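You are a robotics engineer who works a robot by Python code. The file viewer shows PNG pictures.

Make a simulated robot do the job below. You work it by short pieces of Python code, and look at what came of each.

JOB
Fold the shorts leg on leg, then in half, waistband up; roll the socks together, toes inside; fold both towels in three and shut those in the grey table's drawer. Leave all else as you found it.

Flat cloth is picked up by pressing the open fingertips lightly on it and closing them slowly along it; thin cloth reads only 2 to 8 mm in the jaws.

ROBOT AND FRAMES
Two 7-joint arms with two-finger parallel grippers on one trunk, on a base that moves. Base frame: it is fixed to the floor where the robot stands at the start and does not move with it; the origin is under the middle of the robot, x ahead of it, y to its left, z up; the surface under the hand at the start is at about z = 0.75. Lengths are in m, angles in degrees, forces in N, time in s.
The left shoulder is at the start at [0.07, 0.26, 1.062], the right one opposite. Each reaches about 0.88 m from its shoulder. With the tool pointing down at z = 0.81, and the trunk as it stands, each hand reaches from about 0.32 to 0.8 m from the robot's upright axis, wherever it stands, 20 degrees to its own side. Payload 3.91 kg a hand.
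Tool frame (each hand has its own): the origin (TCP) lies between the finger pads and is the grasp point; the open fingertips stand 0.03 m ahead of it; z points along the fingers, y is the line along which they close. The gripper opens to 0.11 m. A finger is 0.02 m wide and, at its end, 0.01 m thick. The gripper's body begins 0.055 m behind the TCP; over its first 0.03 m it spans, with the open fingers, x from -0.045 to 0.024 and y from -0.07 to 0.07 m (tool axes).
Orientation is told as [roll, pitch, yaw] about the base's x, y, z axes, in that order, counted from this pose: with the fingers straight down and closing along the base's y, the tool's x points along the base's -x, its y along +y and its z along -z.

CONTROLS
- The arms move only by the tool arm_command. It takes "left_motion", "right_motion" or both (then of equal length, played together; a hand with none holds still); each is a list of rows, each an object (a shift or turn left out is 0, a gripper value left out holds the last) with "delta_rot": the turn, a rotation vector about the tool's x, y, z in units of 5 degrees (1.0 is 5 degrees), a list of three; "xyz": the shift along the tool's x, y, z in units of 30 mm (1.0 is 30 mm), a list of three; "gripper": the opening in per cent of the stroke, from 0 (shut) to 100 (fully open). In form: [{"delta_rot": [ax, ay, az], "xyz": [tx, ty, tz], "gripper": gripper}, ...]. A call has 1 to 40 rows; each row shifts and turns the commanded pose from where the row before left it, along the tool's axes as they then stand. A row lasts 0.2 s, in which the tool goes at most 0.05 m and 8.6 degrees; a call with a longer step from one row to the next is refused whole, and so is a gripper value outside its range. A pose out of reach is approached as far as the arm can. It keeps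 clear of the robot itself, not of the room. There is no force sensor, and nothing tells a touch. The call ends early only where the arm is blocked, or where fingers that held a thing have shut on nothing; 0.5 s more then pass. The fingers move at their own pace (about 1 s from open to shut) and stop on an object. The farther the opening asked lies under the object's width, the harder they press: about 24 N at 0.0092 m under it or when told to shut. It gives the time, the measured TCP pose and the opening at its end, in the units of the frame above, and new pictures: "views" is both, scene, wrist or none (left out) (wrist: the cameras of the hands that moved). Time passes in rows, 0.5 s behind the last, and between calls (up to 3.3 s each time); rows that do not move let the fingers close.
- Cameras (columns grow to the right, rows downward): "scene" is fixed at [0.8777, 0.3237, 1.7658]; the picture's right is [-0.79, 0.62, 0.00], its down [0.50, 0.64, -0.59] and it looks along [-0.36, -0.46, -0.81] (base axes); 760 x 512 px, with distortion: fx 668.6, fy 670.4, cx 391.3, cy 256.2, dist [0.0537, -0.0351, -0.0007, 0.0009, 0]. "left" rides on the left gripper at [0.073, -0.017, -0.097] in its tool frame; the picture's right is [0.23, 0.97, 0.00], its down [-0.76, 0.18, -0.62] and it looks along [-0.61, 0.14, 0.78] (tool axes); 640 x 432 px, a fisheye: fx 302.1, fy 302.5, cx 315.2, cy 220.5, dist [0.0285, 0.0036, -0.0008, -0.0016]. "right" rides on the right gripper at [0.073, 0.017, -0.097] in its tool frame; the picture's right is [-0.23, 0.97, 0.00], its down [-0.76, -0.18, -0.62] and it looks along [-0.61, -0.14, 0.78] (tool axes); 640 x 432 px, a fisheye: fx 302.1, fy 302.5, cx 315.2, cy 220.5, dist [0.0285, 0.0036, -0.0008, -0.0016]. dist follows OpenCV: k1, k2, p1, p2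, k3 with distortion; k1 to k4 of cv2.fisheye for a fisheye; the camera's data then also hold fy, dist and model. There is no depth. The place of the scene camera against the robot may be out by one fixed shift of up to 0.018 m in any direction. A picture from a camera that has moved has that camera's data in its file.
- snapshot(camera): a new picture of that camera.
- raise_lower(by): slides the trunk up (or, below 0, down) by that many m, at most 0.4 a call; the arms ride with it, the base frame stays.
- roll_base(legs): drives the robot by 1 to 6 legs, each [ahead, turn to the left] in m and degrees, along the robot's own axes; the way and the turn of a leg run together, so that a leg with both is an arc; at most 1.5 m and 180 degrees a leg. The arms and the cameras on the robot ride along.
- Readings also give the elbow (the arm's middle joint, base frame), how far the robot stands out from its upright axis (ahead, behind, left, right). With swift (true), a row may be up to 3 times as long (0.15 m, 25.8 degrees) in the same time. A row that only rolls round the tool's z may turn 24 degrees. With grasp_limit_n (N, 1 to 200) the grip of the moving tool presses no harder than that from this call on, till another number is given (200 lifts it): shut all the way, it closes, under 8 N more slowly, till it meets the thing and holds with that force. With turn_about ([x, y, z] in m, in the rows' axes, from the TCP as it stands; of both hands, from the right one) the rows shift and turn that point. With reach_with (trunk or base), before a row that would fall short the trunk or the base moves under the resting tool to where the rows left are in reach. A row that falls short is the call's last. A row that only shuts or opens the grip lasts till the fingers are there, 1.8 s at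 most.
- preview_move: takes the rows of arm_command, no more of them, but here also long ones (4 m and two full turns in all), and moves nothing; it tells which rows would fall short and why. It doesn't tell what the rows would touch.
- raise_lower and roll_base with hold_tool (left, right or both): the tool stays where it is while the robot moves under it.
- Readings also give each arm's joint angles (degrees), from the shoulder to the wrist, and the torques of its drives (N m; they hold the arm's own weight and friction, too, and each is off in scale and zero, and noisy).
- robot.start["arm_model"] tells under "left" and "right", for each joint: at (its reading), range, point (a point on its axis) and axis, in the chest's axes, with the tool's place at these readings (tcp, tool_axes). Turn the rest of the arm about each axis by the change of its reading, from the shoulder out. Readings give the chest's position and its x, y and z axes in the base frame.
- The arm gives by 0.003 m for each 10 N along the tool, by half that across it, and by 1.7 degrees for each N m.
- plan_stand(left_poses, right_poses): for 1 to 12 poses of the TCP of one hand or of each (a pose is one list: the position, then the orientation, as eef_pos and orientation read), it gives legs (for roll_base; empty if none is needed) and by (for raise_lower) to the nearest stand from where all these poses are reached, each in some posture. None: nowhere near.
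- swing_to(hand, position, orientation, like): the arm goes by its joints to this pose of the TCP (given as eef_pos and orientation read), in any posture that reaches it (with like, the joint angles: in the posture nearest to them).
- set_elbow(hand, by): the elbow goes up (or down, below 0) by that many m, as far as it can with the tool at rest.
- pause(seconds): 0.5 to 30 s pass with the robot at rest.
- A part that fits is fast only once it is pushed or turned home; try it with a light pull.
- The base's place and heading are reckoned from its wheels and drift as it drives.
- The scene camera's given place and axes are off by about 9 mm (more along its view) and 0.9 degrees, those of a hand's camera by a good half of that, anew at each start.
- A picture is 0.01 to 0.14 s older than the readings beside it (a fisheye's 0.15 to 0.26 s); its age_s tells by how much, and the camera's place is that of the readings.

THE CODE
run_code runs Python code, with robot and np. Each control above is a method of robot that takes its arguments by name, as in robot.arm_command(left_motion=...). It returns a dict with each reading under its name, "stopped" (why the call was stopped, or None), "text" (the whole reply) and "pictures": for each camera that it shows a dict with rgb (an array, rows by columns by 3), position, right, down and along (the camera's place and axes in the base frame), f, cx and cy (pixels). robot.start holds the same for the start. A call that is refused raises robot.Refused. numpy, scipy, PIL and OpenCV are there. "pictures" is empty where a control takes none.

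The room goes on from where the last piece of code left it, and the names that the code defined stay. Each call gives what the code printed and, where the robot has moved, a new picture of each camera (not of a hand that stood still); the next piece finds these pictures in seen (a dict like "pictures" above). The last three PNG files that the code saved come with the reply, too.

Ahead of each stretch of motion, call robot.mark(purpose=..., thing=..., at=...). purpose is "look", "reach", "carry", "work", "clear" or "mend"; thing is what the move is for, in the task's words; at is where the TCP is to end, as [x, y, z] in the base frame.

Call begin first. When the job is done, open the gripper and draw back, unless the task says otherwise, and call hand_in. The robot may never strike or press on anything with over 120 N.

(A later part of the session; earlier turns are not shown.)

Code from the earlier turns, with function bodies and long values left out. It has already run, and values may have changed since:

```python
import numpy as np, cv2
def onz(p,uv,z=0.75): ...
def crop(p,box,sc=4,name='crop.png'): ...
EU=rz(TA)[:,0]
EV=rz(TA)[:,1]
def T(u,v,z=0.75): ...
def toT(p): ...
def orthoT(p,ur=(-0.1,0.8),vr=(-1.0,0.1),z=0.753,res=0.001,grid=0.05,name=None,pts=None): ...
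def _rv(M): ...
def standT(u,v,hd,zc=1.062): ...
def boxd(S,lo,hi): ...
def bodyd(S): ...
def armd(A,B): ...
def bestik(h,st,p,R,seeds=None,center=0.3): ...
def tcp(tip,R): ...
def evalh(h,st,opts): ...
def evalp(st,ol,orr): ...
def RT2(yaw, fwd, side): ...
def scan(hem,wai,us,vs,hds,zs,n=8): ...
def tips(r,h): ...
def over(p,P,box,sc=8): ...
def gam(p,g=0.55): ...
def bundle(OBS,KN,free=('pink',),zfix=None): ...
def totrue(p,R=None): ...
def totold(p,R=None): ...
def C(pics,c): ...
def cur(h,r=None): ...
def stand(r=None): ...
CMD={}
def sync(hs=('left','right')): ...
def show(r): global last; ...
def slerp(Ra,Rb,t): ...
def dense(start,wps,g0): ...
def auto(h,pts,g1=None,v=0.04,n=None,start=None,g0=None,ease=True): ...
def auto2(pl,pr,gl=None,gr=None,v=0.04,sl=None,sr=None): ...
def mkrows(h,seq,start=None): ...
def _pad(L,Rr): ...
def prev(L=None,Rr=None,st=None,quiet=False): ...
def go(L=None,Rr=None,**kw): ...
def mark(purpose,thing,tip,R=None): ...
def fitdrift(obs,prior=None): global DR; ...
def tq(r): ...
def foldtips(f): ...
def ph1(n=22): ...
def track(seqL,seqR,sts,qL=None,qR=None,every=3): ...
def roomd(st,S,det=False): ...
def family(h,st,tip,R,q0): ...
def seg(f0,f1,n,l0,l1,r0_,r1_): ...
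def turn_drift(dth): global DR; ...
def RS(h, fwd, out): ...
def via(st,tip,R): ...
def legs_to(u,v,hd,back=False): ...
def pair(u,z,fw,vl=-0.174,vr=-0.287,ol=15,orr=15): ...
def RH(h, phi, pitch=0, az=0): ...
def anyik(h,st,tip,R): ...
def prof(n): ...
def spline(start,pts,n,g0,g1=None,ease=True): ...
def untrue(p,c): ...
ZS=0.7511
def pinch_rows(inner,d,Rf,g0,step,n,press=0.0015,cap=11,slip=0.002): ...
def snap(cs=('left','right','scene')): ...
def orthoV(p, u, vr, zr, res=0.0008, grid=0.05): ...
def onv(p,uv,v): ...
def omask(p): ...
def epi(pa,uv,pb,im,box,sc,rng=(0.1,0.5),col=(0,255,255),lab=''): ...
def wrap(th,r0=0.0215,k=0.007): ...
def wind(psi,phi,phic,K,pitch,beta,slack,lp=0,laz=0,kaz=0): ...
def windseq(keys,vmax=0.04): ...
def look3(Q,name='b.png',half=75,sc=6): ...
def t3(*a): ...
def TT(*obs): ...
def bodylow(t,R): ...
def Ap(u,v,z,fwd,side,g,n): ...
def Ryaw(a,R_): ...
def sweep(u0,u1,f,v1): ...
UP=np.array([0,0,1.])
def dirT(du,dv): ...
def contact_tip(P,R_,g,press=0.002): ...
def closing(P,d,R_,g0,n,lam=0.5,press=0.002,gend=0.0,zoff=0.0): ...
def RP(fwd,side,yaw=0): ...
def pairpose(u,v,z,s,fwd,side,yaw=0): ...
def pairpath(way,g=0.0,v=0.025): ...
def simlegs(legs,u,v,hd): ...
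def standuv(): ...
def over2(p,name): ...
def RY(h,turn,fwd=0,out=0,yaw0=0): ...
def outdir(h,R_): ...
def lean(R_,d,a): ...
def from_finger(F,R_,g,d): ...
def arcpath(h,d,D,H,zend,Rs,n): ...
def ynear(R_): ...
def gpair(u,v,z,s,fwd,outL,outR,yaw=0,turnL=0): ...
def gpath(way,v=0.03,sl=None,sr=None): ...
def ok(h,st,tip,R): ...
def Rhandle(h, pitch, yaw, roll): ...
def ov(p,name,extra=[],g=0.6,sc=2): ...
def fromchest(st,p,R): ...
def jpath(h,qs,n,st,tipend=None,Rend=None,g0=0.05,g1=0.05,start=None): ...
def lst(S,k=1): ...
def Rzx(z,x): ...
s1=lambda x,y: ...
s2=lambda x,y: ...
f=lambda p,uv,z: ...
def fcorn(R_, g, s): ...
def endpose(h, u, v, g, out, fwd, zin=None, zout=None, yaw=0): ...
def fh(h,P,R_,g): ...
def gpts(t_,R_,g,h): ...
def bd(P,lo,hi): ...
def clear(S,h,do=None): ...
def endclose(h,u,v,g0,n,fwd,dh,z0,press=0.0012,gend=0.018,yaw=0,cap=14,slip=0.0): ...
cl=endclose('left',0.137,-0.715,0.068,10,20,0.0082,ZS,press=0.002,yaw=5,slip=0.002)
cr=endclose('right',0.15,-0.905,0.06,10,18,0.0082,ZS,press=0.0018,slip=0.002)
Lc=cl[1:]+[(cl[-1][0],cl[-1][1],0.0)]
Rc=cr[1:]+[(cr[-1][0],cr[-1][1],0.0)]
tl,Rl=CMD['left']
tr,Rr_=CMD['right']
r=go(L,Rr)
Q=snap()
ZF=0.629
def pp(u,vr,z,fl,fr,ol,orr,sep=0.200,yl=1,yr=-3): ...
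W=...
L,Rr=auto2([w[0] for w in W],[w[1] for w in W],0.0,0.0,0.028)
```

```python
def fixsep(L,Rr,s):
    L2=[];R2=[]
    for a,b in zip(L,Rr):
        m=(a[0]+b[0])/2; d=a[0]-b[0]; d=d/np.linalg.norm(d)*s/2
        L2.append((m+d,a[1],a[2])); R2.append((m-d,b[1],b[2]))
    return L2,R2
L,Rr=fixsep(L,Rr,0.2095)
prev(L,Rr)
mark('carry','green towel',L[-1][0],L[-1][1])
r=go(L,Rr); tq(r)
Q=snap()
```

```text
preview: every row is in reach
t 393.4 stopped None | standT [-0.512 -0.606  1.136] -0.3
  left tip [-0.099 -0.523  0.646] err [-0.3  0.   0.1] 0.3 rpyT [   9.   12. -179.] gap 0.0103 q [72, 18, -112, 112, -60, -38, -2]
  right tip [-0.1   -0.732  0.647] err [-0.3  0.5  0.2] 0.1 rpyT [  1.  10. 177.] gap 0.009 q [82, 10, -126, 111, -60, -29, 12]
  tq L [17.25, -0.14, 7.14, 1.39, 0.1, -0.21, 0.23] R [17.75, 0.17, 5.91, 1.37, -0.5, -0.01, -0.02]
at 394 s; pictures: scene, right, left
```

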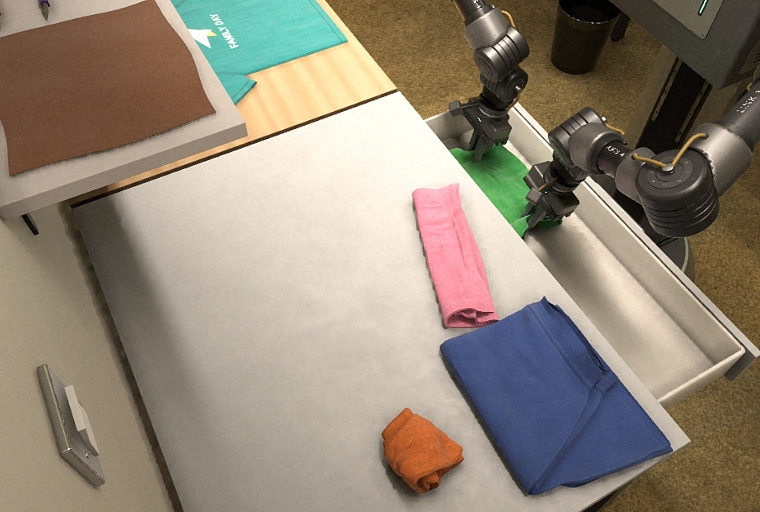

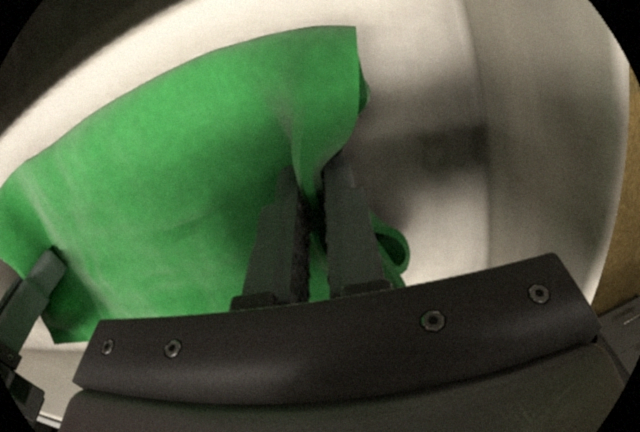

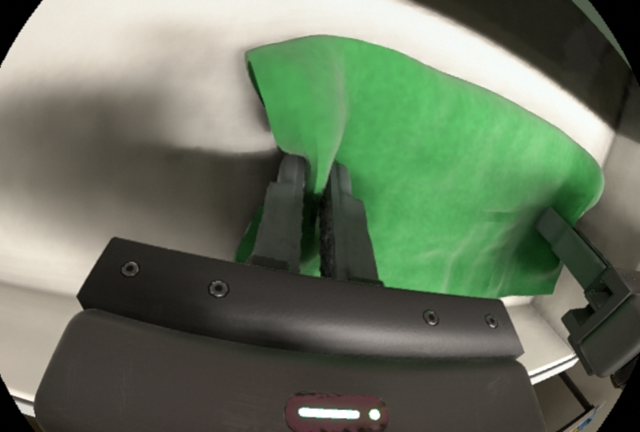

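```python
Lo=[];Ro=[]
for i in range(1,6):
    s=i/5
    Lo.append(endpose('left',-0.099,-0.528,0.01+0.058*s,9-5*s,12,zin=ZF+0.016-0.003*s,yaw=1))
    Ro.append(endpose('right',-0.099,-0.728,0.01+0.048*s,-1-1*s,10,zin=ZF+0.016-0.003*s,yaw=-3))
clear(Ro,'right'); prev(Lo,Ro)
mark('clear','green towel',Lo[-1][0],Lo[-1][1])
r=go(Lo,Ro); tq(r)
Q=snap()
```

```text
clear front/table/rwall/handle
[[ 47  46  46  46  45]
 [ 33  33  33  33  33]
 [ 19  15  12   9   8]
 [156 160 163 167 170]]
preview: every row is in reach
t 395.3 stopped None | standT [-0.512 -0.606  1.136] -0.3
  left tip [-0.1   -0.494  0.642] err [-0.9  0.1 -0.1] 0.4 rpyT [   4.   12. -179.] gap 0.0682 q [73, 18, -114, 112, -64, -38, 1]
  right tip [-0.1   -0.757  0.646] err [ 0.3 -0.   0.9] 0.3 rpyT [  2.  10. 177.] gap 0.0581 q [82, 13, -126, 113, -61, -31, 10]
  tq L [18.12, -0.07, 7.23, 1.62, -0.19, 0.0, 0.25] R [18.44, 1.14, 5.31, 1.84, -0.48, -0.06, -0.15]
at 395 s; pictures: scene, right, left
```

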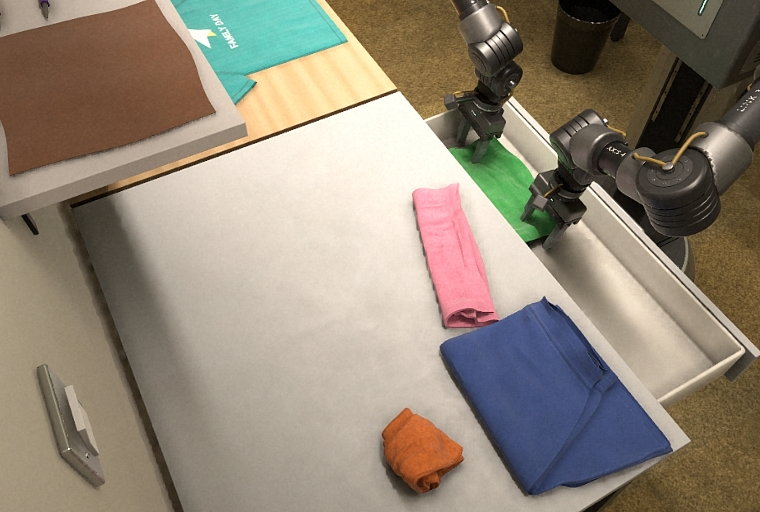

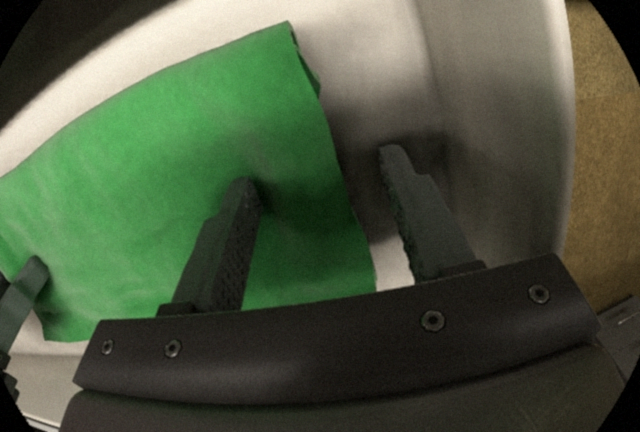

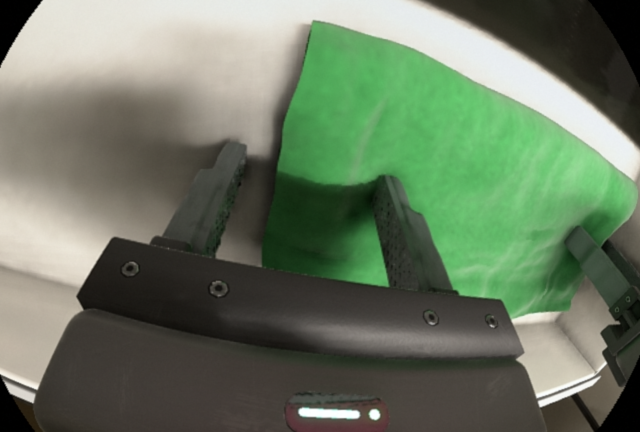

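```python
Q=snap()
orthoT(Q['scene'],(-0.02,0.3),(-0.7,-0.25),0.757,0.0004,0.02,'/tmp/o.png')
tl,Rl=CMD['left']; tr,Rr_=CMD['right']
hovL=endpose('left',0.162,-0.402,0.058,6,18,zin=ZS+0.07,yaw=-18)
hovR=endpose('right',0.105,-0.563,0.09,4,18,zin=ZS+0.06,yaw=-16)
L,Rr=auto2([(tl+0.04*UP,Rl),(T(-0.095,-0.48,0.78),RP(13,7,-3)),(T(0.0,-0.43,0.835),RP(16,7,-10)),hovL[:2]],[(tr+0.04*UP+0.003*EV,Rr_),(T(-0.095,-0.735,0.78),RP(12,-3,-5)),(T(-0.01,-0.67,0.83),RP(16,-4,-11)),hovR[:2]],0.058,0.09,0.04)
Rr=[(a,b,0.058 if a[2]<0.76 else g) for a,b,g in Rr]
print(len(L)); prev(L,Rr); clear(L,'left'); clear(Rr,'right')
track(L,Rr,[stand()]*len(L),every=3)
```

```text
15
preview: every row is in reach
clear front/table/rwall/handle
[[ 48  57  81 105 118 139 171 204 231 252 271 291 313 332 342]
 [ 43  66  84  81  82  79  75  76  76  76  76  74  70  66  63]
 [262 265 279 295 307 322 343 362 375 386 396 405 413 419 421]
 [ 86 103 130 146 163 186 218 250 275 298 319 338 358 376 386]]
clear front/table/rwall/handle
[[ 47  59  79  99 108 119 138 164 189 210 225 237 250 260 265]
 [ 42  63  85  83  82  85  82  80  79  76  72  70  65  58  53]
 [ 17  21  29  42  59  78  98 119 136 148 158 168 176 182 185]
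 [173 180 193 211 223 228 237 251 269 284 300 312 322 329 332]]
0 hd -0 e 0.000 0.000 [  74.   18. -113.  114.  -67.  -37.    4.] [  79.   16. -119.  114.  -68.  -32.   10.] arms 0.104 body 0.099 0.097 room 0.098 0.095
3 hd -0 e 0.000 0.000 [  91.   19. -115.  128.  -67.  -28.   13.] [  92.   15. -119.  125.  -69.  -25.   21.] arms 0.113 body 0.106 0.097 room 0.147 0.139
6 hd -0 e 0.000 0.000 [  99.   29. -111.  128.  -65.  -18.   -1.] [ 102.   12. -117.  127.  -67.  -18.   28.] arms 0.127 body 0.125 0.090 room 0.179 0.177
9 hd -0 e 0.000 0.000 [  98.   36. -106.  111.  -64.  -10.  -29.] [ 104.    6. -114.  111.  -67.  -11.   23.] arms 0.119 body 0.139 0.076 room 0.172 0.175
12 hd -0 e 0.000 0.000 [  94.   34. -103.   87.  -62.   -2.  -53.] [ 100.   -1. -113.   89.  -67.   -7.   13.] arms 0.110 body 0.134 0.061 room 0.165 0.160
14 hd -0 e 0.000 0.000 [  91.   30. -101.   73.  -62.    2.  -64.] [  97.   -4. -111.   77.  -68.   -7.    7.] arms 0.107 body 0.127 0.054 room 0.157 0.148
at 395 s; pictures: scene, o.png
```

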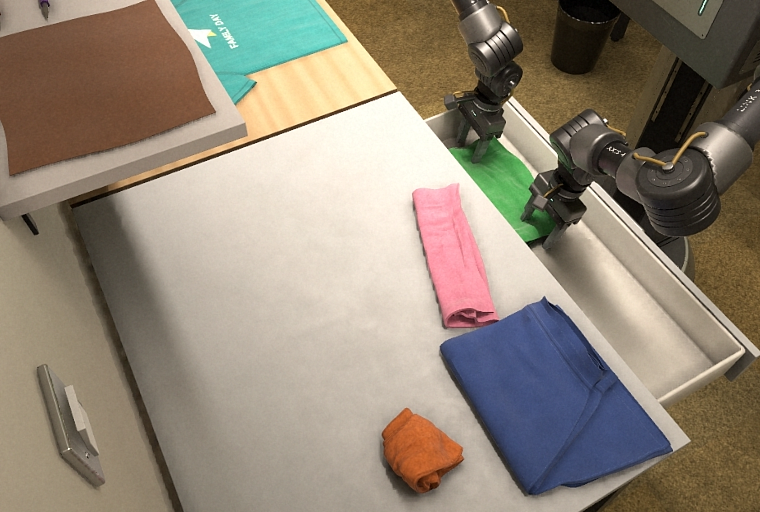

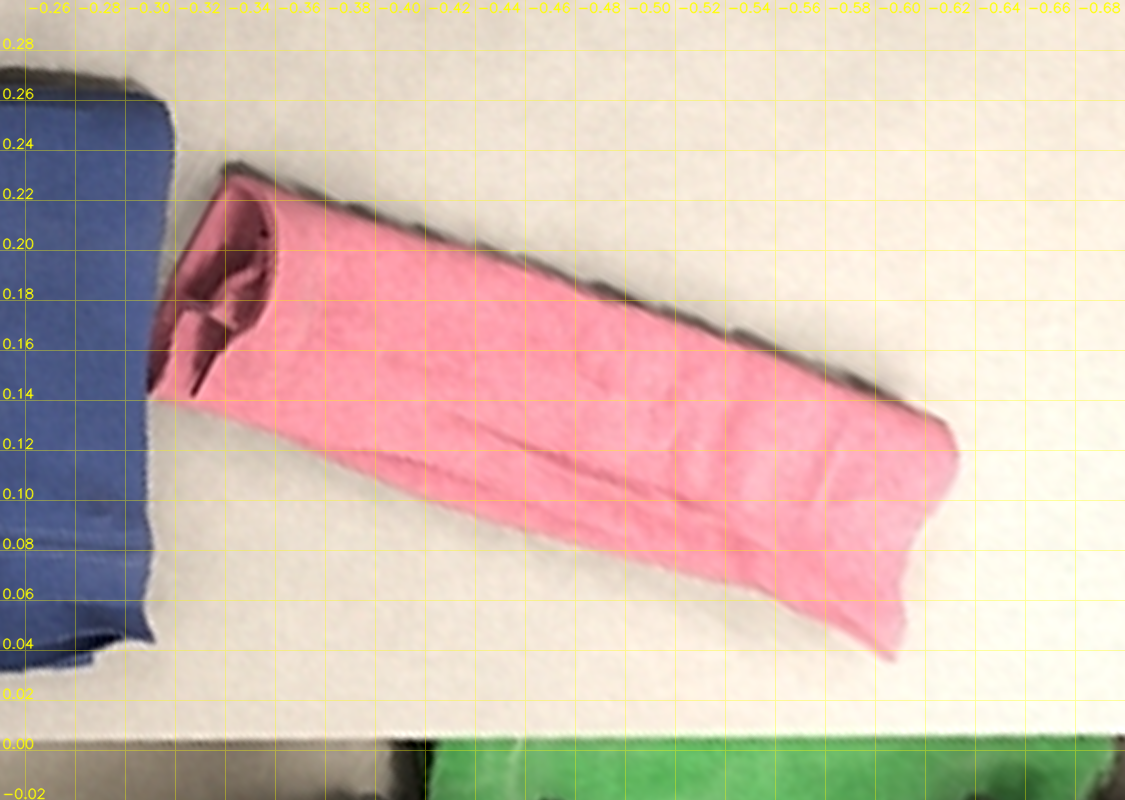

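```python
mark('reach','pink towel',hovR[0],hovR[1])
r=go(L,Rr)
Q=snap()
orthoT(Q['right'],(-0.02,0.26),(-0.75,-0.35),0.755,0.0004,0.02,'/tmp/h1.png')
orthoT(Q['left'],(0.02,0.3),(-0.62,-0.25),0.755,0.0004,0.02,'/tmp/h2.png')
```

```text
t 398.7 stopped None | standT [-0.512 -0.606  1.136] -0.3
  left tip [ 0.171 -0.374  0.821] err [-1.2  0.7 -0.1] 0.2 rpyT [  6.  18. 162.] gap 0.0594 q [95, 30, -109, 75, -56, 5, -60]
  right tip [ 0.094 -0.606  0.812] err [0.2 0.4 0.8] 0.1 rpyT [ -4.  18. 164.] gap 0.0906 q [99, -6, -116, 78, -65, -4, 9]
at 399 s; pictures: scene, right, left, h1.png, h2.png
```

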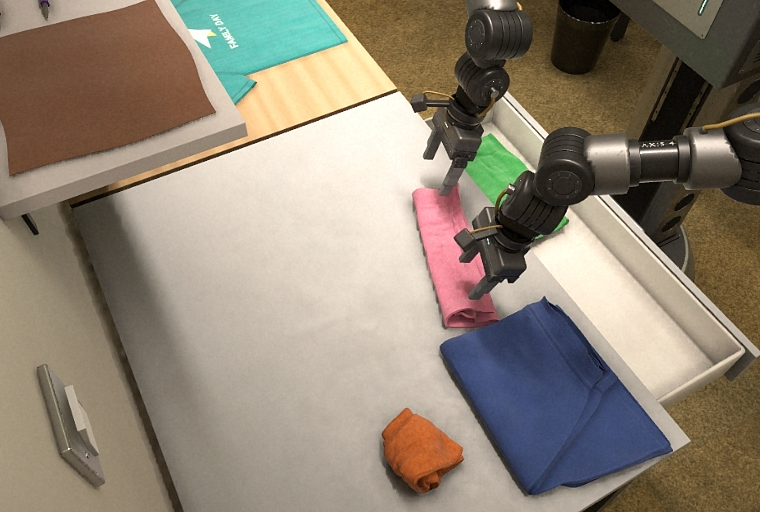

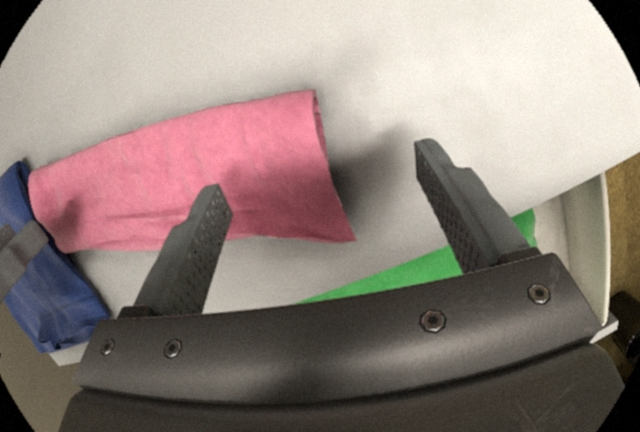

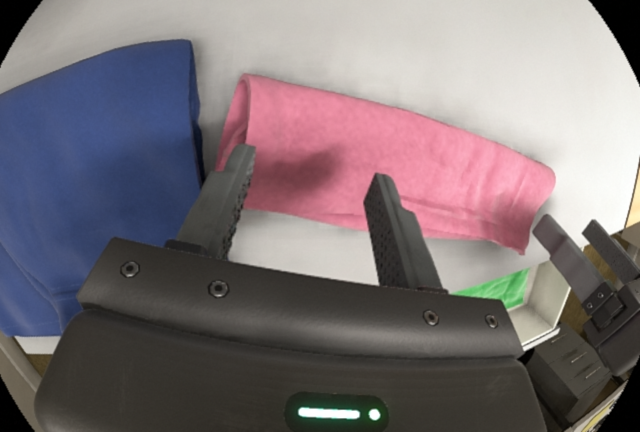

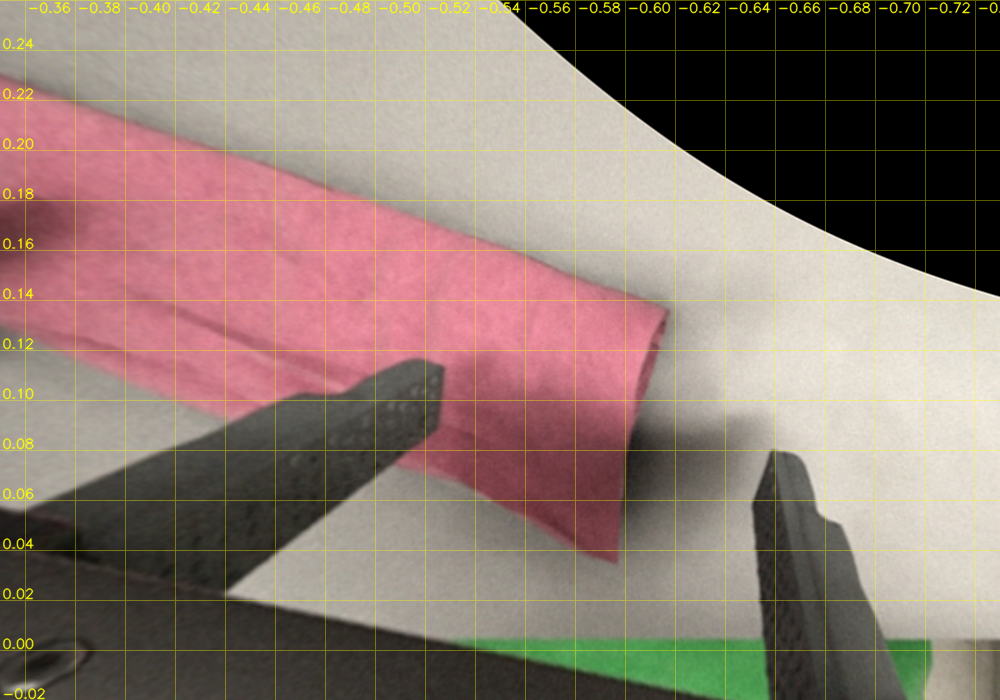

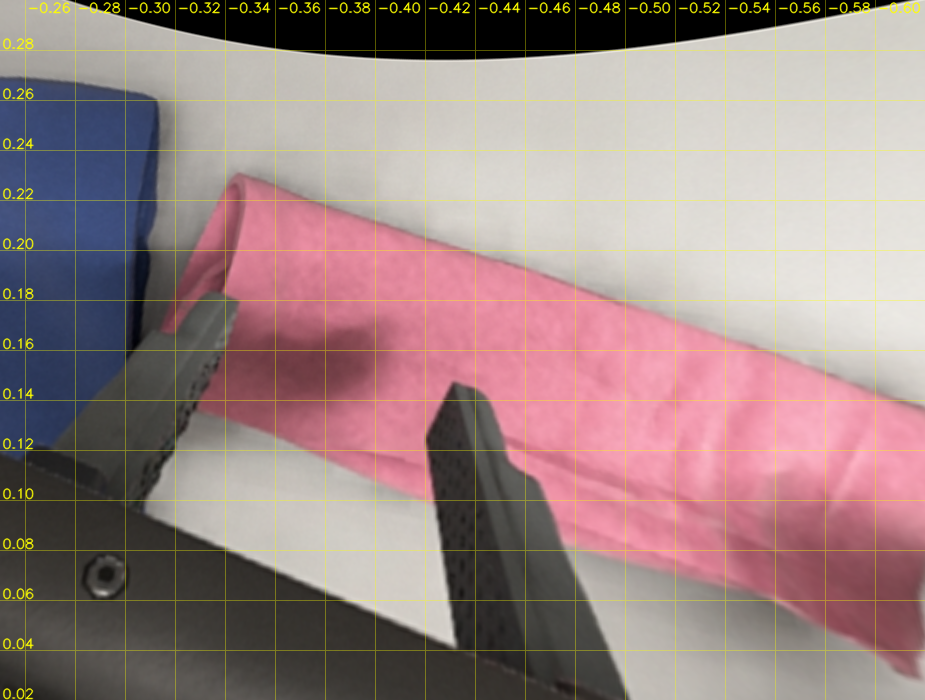

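```python
d=np.array([-np.sin(np.radians(16)),-np.cos(np.radians(16))])
u0,v0=0.109,-0.557
p0=endpose('right',u0,v0,0.093,2.3,18,zin=ZS+0.0052,yaw=-16)
Rd=auto('right',[p0[:2]],0.093,0.018)
mark('reach','pink towel',p0[0],p0[1])
r=go(None,Rd); tq(r)
print(fh('right',*cur('right')[:2],0.093)-ZS)
ez=(cur('right')[0]-CMD['right'][0])[2]
if not r['stopped'] and 0.001<ez<0.004:
    Rd=[]
    for i in range(1,7):
        s=i/6; g=0.093-0.038*s
        o=np.degrees(np.arcsin(0.0042/(g+0.01)))
        Rd.append(endpose('right',u0+d[0]*0.038*s,v0+d[1]*0.038*s,g,o,18,zin=ZS+0.005,yaw=-16))
    mark('work','pink towel',Rd[-1][0],Rd[-1][1])
    r=go(None,Rd); tq(r)
Q=snap()
orthoT(Q['left'],(0.02,0.3),(-0.7,-0.25),0.755,0.0004,0.02,'/tmp/h2.png')
```

```text
t 400.0 stopped None | standT [-0.512 -0.606  1.136] -0.3
  left tip [ 0.17  -0.374  0.822] err [-1.4  0.5  0.4] 0.2 rpyT [  6.  18. 162.] gap 0.0594 q [95, 30, -109, 75, -56, 5, -60]
  right tip [ 0.097 -0.602  0.76 ] err [-0.   0.1  2.2] 0.3 rpyT [ -3.  18. 164.] gap 0.0935 q [93, -9, -119, 70, -62, -6, 6]
  tq L [23.52, -1.21, 8.92, -2.35, 0.67, -0.03, 0.24] R [19.62, 0.94, 5.57, -1.26, 0.07, -0.17, -0.1]
[0.008 0.003]
t 401.6 stopped None | standT [-0.512 -0.606  1.136] -0.3
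  left tip [ 0.171 -0.374  0.821] err [-1.1  0.6 -0.1] 0.2 rpyT [  6.  18. 162.] gap 0.0594 q [95, 30, -109, 75, -56, 5, -60]
  right tip [ 0.091 -0.619  0.76 ] err [-0.4  1.2  2.4] 0.6 rpyT [ -4.  18. 164.] gap 0.055 q [94, -5, -119, 77, -60, -9, 8]
  tq L [24.3, -1.04, 8.67, -2.15, 0.54, -0.01, 0.25] R [20.12, 0.92, 4.93, -1.27, -0.56, 0.07, -0.14]
at 402 s; pictures: scene, right, h2.png
```

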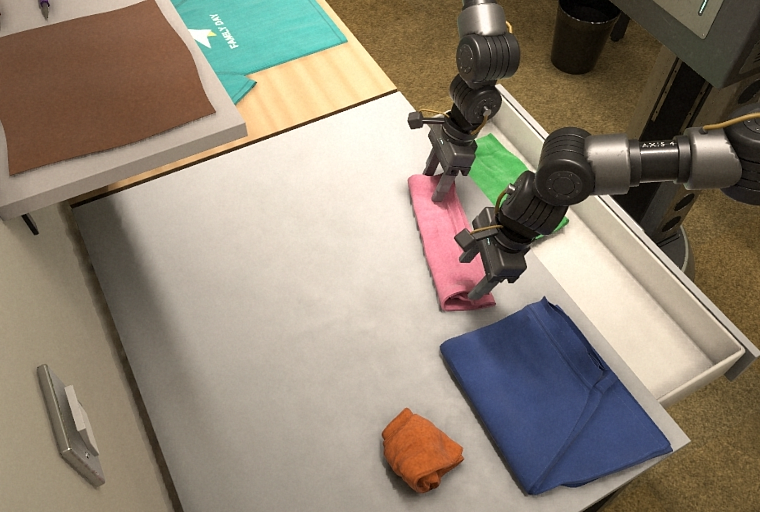

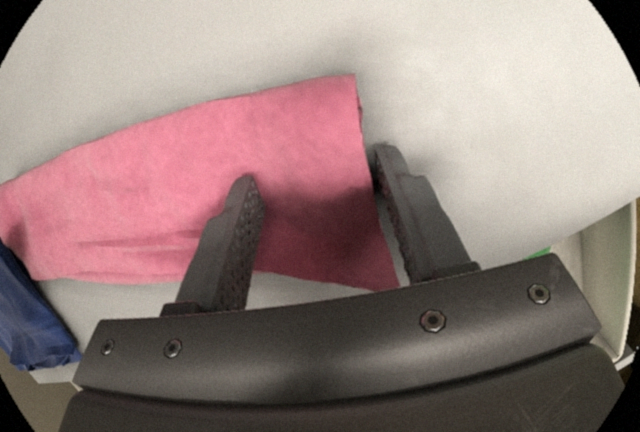

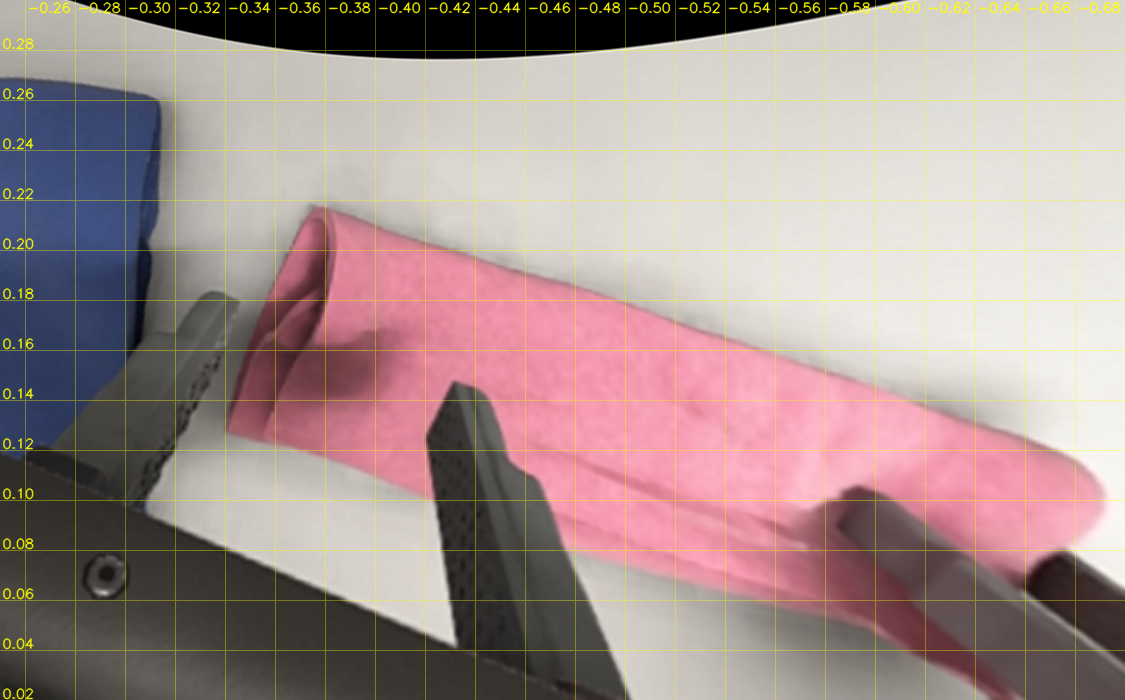

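```python
cl=endclose('left',0.155,-0.411,0.066,10,18,0.0072,ZS,press=0.0018,gend=0.012,yaw=-19,slip=0.002,cap=13)
cr=endclose('right',u0+d[0]*0.038,v0+d[1]*0.038,0.055,10,18,0.0072,ZS,press=0.002,gend=0.012,yaw=-16,slip=0.002,cap=13)
Ld=auto('left',[cl[0][:2]],0.066,0.02)
Rd=[(CMD['right'][0],CMD['right'][1],0.055)]*(len(Ld)-1)+[cr[0]]
prev(Ld+cl[1:],Rd+cr[1:])
mark('reach','pink towel',cl[0][0],cl[0][1])
r=go(Ld,Rd); tq(r)
print(fh('left',*cur('left')[:2],0.066)-ZS,fh('right',*cur('right')[:2],0.055)-ZS)
Q=snap()
```

```text
preview: every row is in reach
t 403.4 stopped None | standT [-0.512 -0.606  1.136] -0.3
  left tip [ 0.166 -0.379  0.758] err [-0.2  1.   1.4] 0.4 rpyT [  6.  18. 161.] gap 0.0671 q [88, 29, -110, 73, -51, 2, -63]
  right tip [ 0.091 -0.619  0.759] err [-0.4  1.2  2.3] 0.4 rpyT [ -7.  18. 164.] gap 0.0548 q [94, -3, -119, 79, -58, -10, 7]
  tq L [21.89, -0.71, 7.9, -1.7, 0.53, 0.1, 0.2] R [20.05, 1.57, 5.61, -1.39, -0.37, -0.08, -0.14]
[ 0.007 -0.   ] [0.008 0.   ]
at 403 s; pictures: scene, left
```

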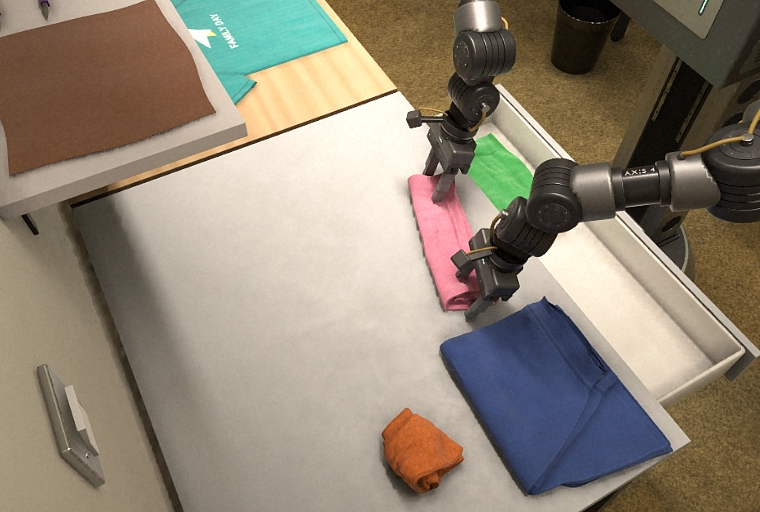

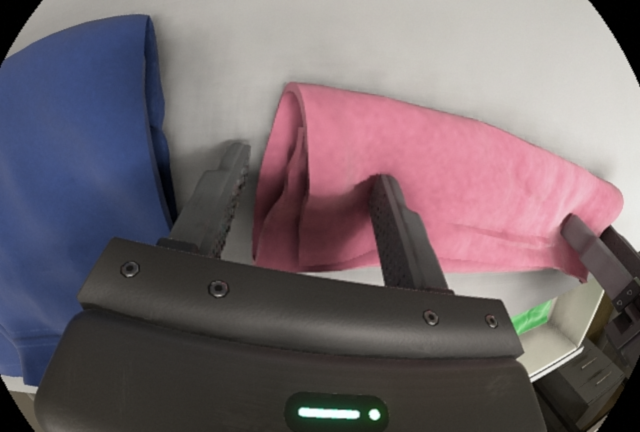

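```python
Lc=cl[1:]+[(cl[-1][0],cl[-1][1],0.0)]; Rc=cr[1:]+[(cr[-1][0],cr[-1][1],0.0)]
mark('work','pink towel',cl[-1][0],cl[-1][1])
r=go(Lc,Rc)
gl,gr=r['left_finger_gap'],r['right_finger_gap']
Qpin=snap()
if not r['stopped'] and gl>0.004 and gr>0.004:
    tl,Rl=CMD['left']; tr,Rr_=CMD['right']
    print('sep',np.linalg.norm(tl-tr))
    L,Rr=auto2([(tl+0.02*UP,Rl),(tl+0.055*UP-0.012*EU,Rl)],[(tr+0.02*UP,Rr_),(tr+0.055*UP-0.011*EU+0.002*EV,Rr_)],0.0,0.0,0.014)
    mark('carry','pink towel',T(-0.11,-0.2,0.64),Rl)
    r=go(L,Rr)
Q=snap()
crop(Q['scene'],(380,120,570,330),5,'/tmp/h1.png')
```

```text
t 406.8 stopped None | standT [-0.512 -0.606  1.136] -0.3
  left tip [ 0.157 -0.403  0.761] err [-1.3  0.4  2.9] 0.4 rpyT [ 13.  18. 161.] gap 0.0103 q [87, 30, -108, 72, -49, 7, -65]
  right tip [ 0.097 -0.602  0.761] err [-0.3 -0.3  3.1] 0.5 rpyT [-13.  18. 164.] gap 0.0121 q [93, 0, -117, 81, -52, -13, 5]
sep 0.2067299941329287
t 408.5 stopped None | standT [-0.512 -0.606  1.139] -0.3
  left tip [ 0.145 -0.403  0.813] err [-0.4  0.8  0.1] 0.3 rpyT [ 13.  18. 161.] gap 0.0099 q [92, 32, -107, 80, -53, 7, -60]
  right tip [ 0.086 -0.599  0.813] err [ 0.  -0.1  0.2] 0.2 rpyT [-13.  18. 164.] gap 0.0108 q [98, 1, -115, 87, -56, -11, 10]
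at 409 s; pictures: scene, right, left, h1.png
```

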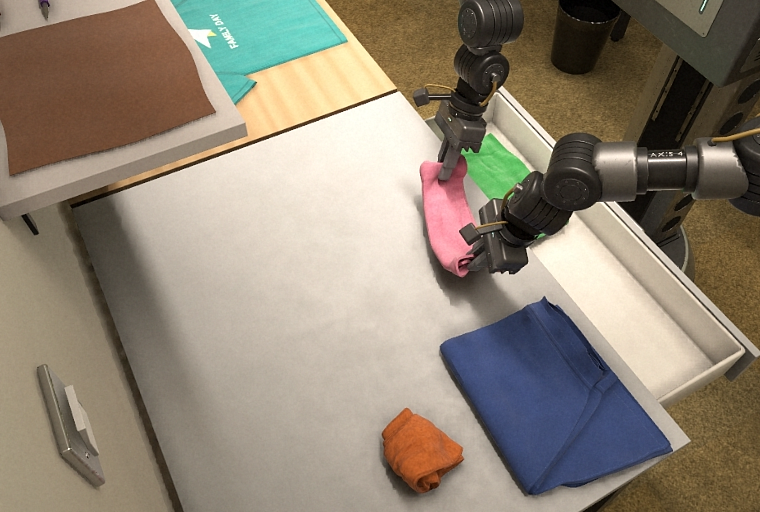

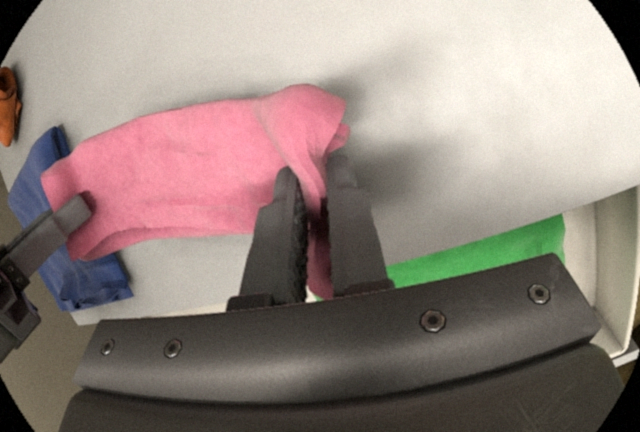

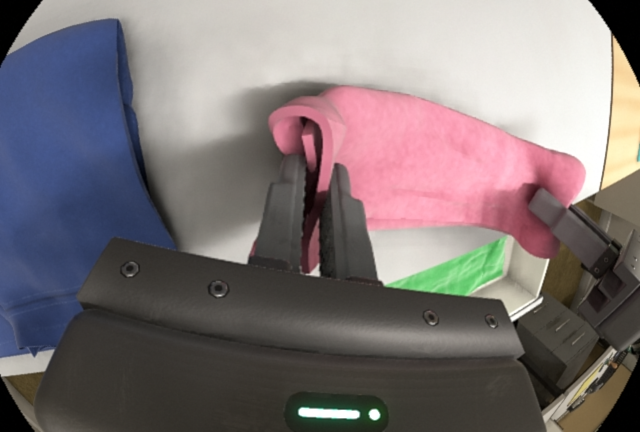

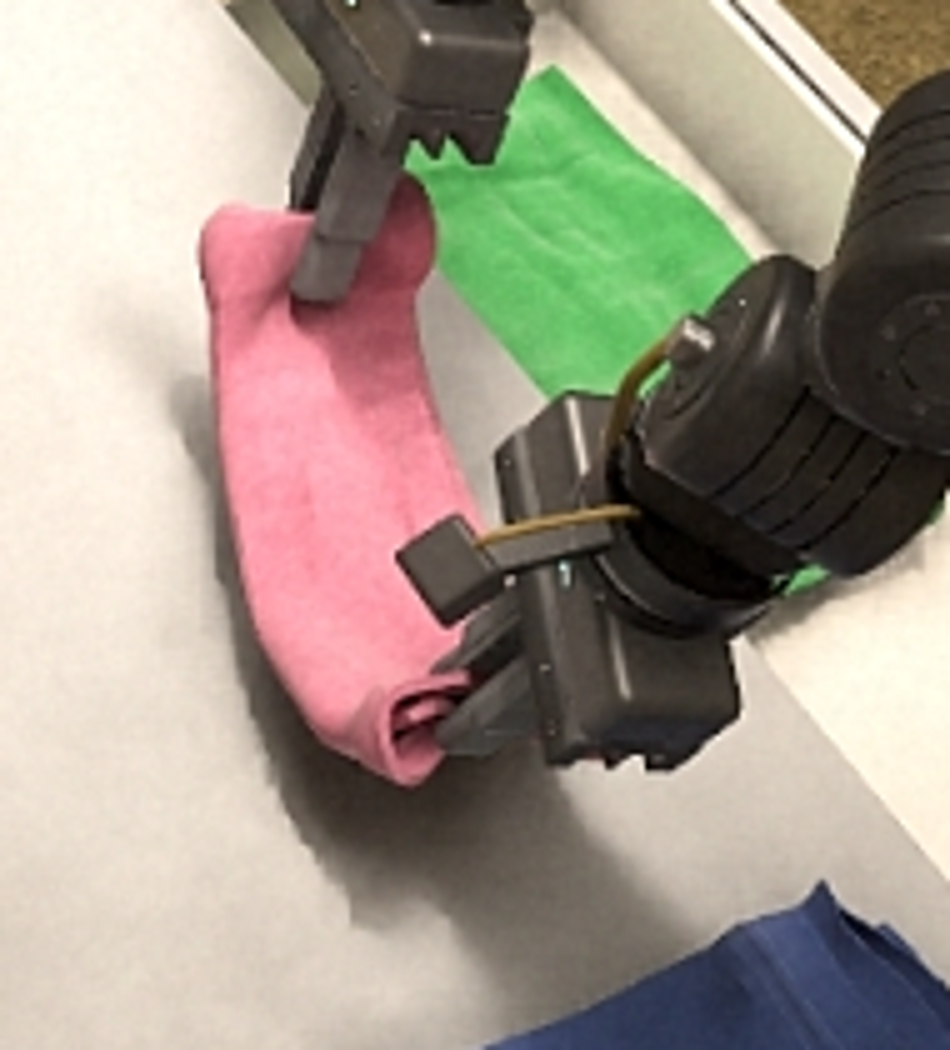

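```python
print('green left end',[np.round(toT(np.ravel(onz(Q['scene'],uv,0.635))),3) for uv in [(380+765/5,120+637/5),(380+830/5,120+578/5)]])
su,sv,hd=standuv()
def unturn(P,R_,a):
    c=T(su,sv,0); M=Ryaw(-a,np.eye(3)); return c+M@(P-c), M@R_
def pq(u,vr,z,fl,fr,ol,orr,sep=0.195,yl=-2,yr=1):
    return endpose('left',u,vr+sep,0.01,ol,fl,zin=z,yaw=yl)[:2],endpose('right',u,vr,0.01,orr,fr,zin=z,yaw=yr)[:2]
top=pq(-0.10,-0.39,0.83,14,14,10,14)
a,b=unturn(*top[0],20),unturn(*top[1],20)
print(toT(a[0]),toT(b[0]))
L,Rr=auto2([a],[b],0.0,0.0,0.03); L,Rr=fixsep(L,Rr,0.2045)
print(len(L)); prev(L,Rr)
st2=standT(su,sv,hd+20,1.136)
for w in (top,pq(-0.10,-0.39,ZF+0.012,12,12,7,10)):
    for h,x in zip(('left','right'),w):
        r_=anyik(h,st2,*x); print(h,round(r_[0],3),np.round(r_[1]).astype(int))
```

```text
green left end [array([-0.075, -0.466,  0.635]), array([-0.118, -0.478,  0.635])]
[ 0.018 -0.356  0.832] [-0.052 -0.549  0.831]
7
preview: every row is in reach
left 0.095 [ 102   45 -114  110  -56    1  -49]
right 0.048 [ 102   -6 -109  108  -66  -15   40]
left 0.124 [  75   39 -110   93  -47  -12  -63]
right 0.043 [  68   -5 -104   83  -68  -34   13]
at 409 s; pictures: scene
```

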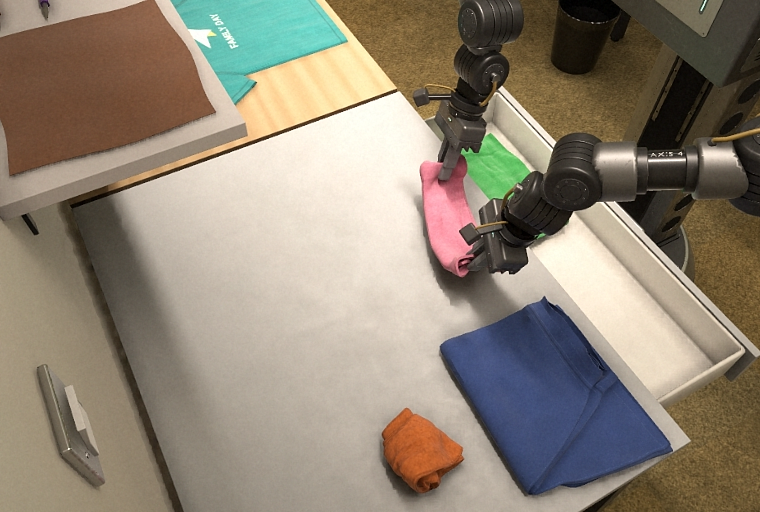

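```python
mark('carry','pink towel',T(-0.10,-0.19,0.645),top[0][1])
r=go(L,Rr)
if not r['stopped']:
    r=robot.roll_base(legs=[[0,20]])
    last=r; sync(); show(r); print(r['stopped'], standuv())
Q=snap()
ex=[(T(-0.212,-0.82,0.715),T(-0.212,-0.078,0.715)),(T(-0.212,-0.078,0.715),T(0.0,-0.078,0.715)),(T(-0.212,-0.82,0.715),T(0.0,-0.82,0.715))]
ov(Q['left'],'/tmp/h1.png',ex,0.9); ov(Q['right'],'/tmp/h2.png',ex,0.9)
```

```text
t 410.4 stopped None | standT [-0.512 -0.606  1.131] -0.3
  left tip [ 0.017 -0.356  0.832] err [-1.  -0.   0.6] 0.4 rpyT [ 10.  14. 158.] gap 0.0099 q [97, 48, -105, 111, -62, 0, -50]
  right tip [-0.052 -0.548  0.831] err [-0.4  0.4  0.1] 0.3 rpyT [-14.  14. 161.] gap 0.0108 q [102, -6, -108, 108, -67, -15, 40]
t 412.1 stopped None | standT [-0.513 -0.606  1.131] 19.2
  left tip [-0.098 -0.192  0.831] err [0. 0. 0.] 0.0 rpyT [ 10.  14. 178.] gap 0.0097 q [97, 47, -105, 111, -62, -1, -50]
  right tip [-0.098 -0.397  0.831] err [0. 0. 0.] 0.0 rpyT [ -14.   14. -179.] gap 0.0106 q [102, -6, -108, 108, -67, -15, 40]
None (np.float64(-0.5127308893706097), np.float64(-0.6062495586787181), np.float64(19.162136123022663))
at 412 s; pictures: scene, right, left, h1.png, h2.png
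```

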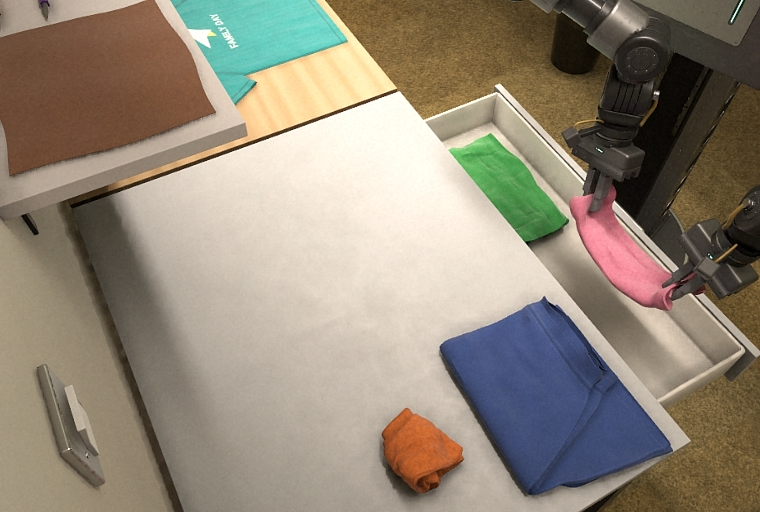

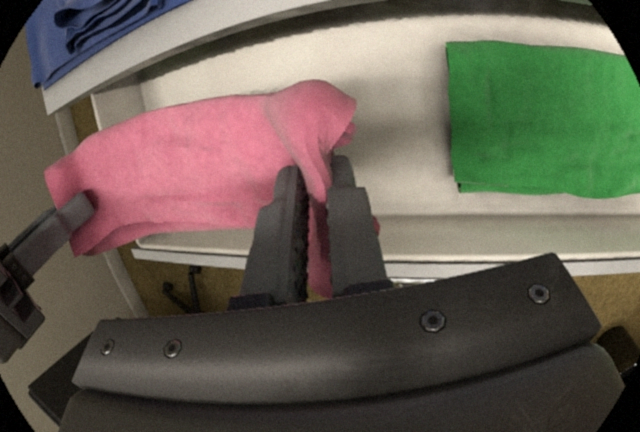

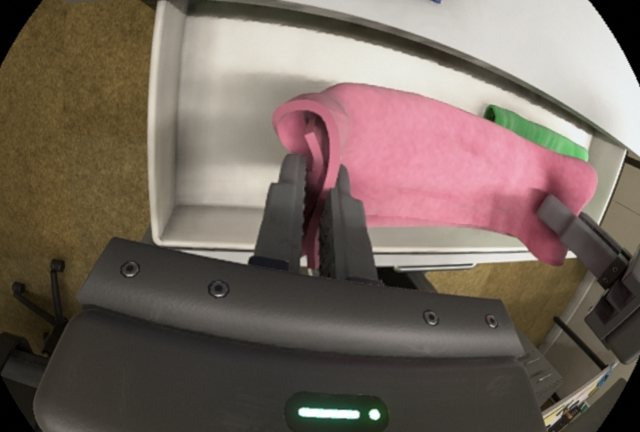

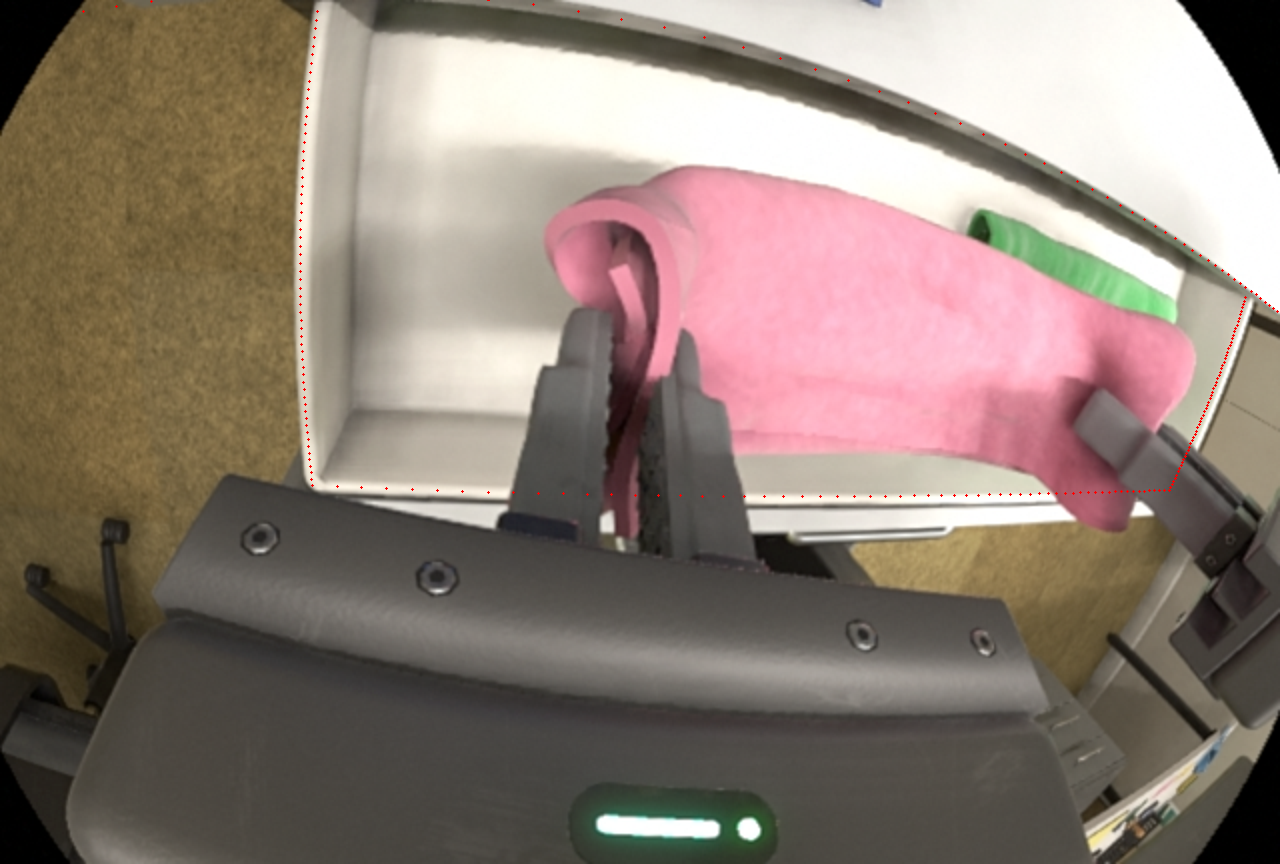

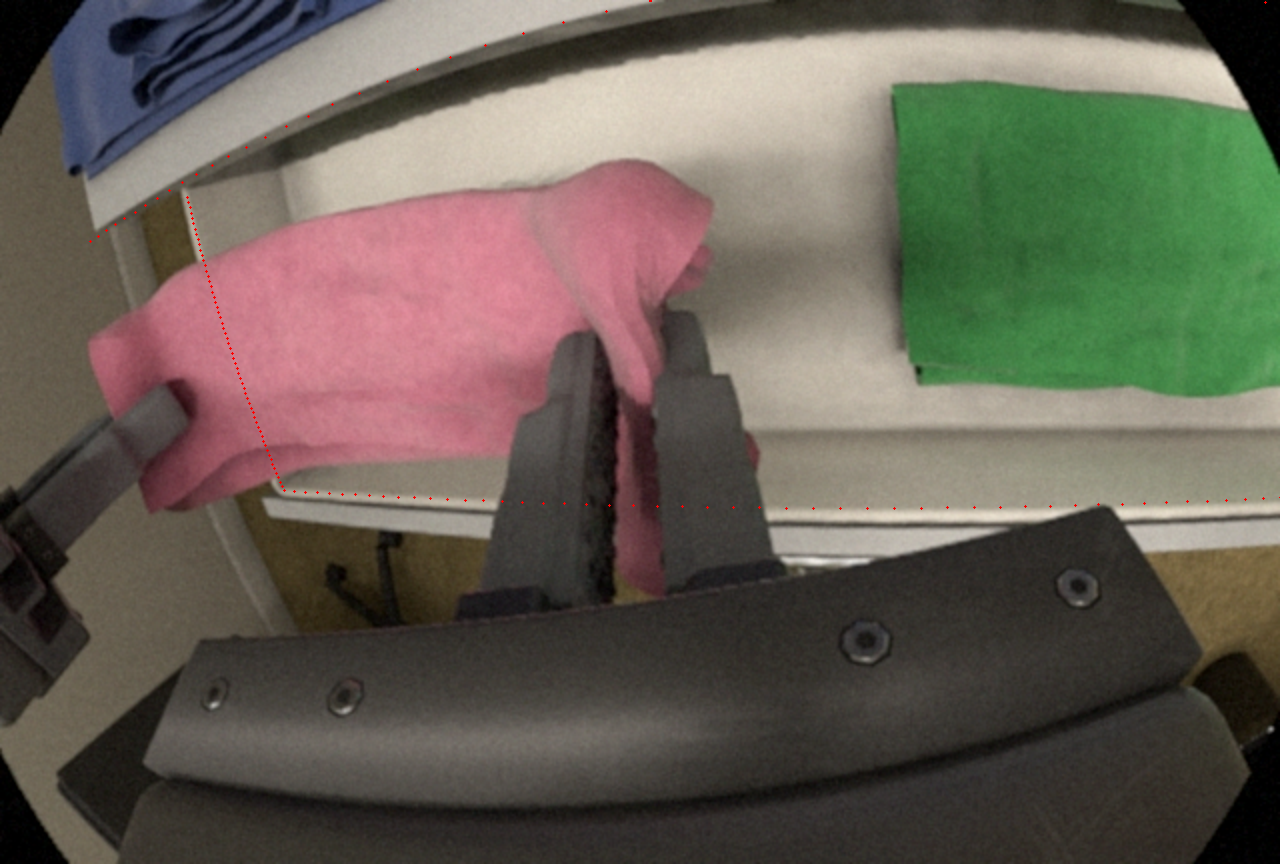

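```python
def lw(S,h):
    print('lwall',[int(1000*bd(gpts(t_,R_,g,h),(-0.22,-0.084,0.617),(0.3,-0.07,0.715))) for t_,R_,g in S])
W=[pq(-0.108,-0.392,0.74,12,13,7,12),pq(-0.11,-0.392,ZF+0.013,10,12,4,10)]
L,Rr=auto2([w[0] for w in W],[w[1] for w in W],0.0,0.0,0.026); L,Rr=fixsep(L,Rr,0.205)
Lo=[];Ro=[]
for i in range(1,6):
    s=i/5
    Lo.append(endpose('left',-0.11,-0.197,0.01+0.054*s,4-5*s,10,zin=ZF+0.013-0.003*s,yaw=-2))
    Ro.append(endpose('right',-0.11,-0.392,0.01+0.047*s,10-6*s,12,zin=ZF+0.013-0.003*s,yaw=1))
print(len(L)); prev(L+Lo,Rr+Ro); clear(L+Lo,'left'); clear(Rr+Ro,'right'); lw(L+Lo,'left')
print([fh('right',*x)-ZF for x in Ro])
```

```text
9
preview: every row is in reach
clear front/table/rwall/handle
[[139 123 107  96  83  64  49  39  37  38  38  38  38  39]
 [111 101  94  93  94  82  59  42  36  36  36  36  36  37]
 [605 598 590 583 578 572 568 565 564 568 572 576 579 583]
 [248 235 221 201 182 164 148 137 133 136 138 141 144 147]]
clear front/table/rwall/handle
[[138 123 107  96  75  56  44  38  35  35  35  36  36  36]
 [110 101  94  93  94  80  58  43  38  38  38  38  38  39]
 [369 362 354 348 343 339 335 334 333 331 329 326 324 321]
 [186 170 151 135 124 105  87  75  71  71  71  71  71  72]]
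lwall [141, 127, 112, 102, 80, 59, 40, 31, 30, 26, 22, 18, 14, 11]
[array([0.012, 0.008]), array([0.012, 0.007]), array([0.011, 0.006]), array([0.011, 0.005]), array([0.01 , 0.005])]
at 412 s; pictures: scene
```

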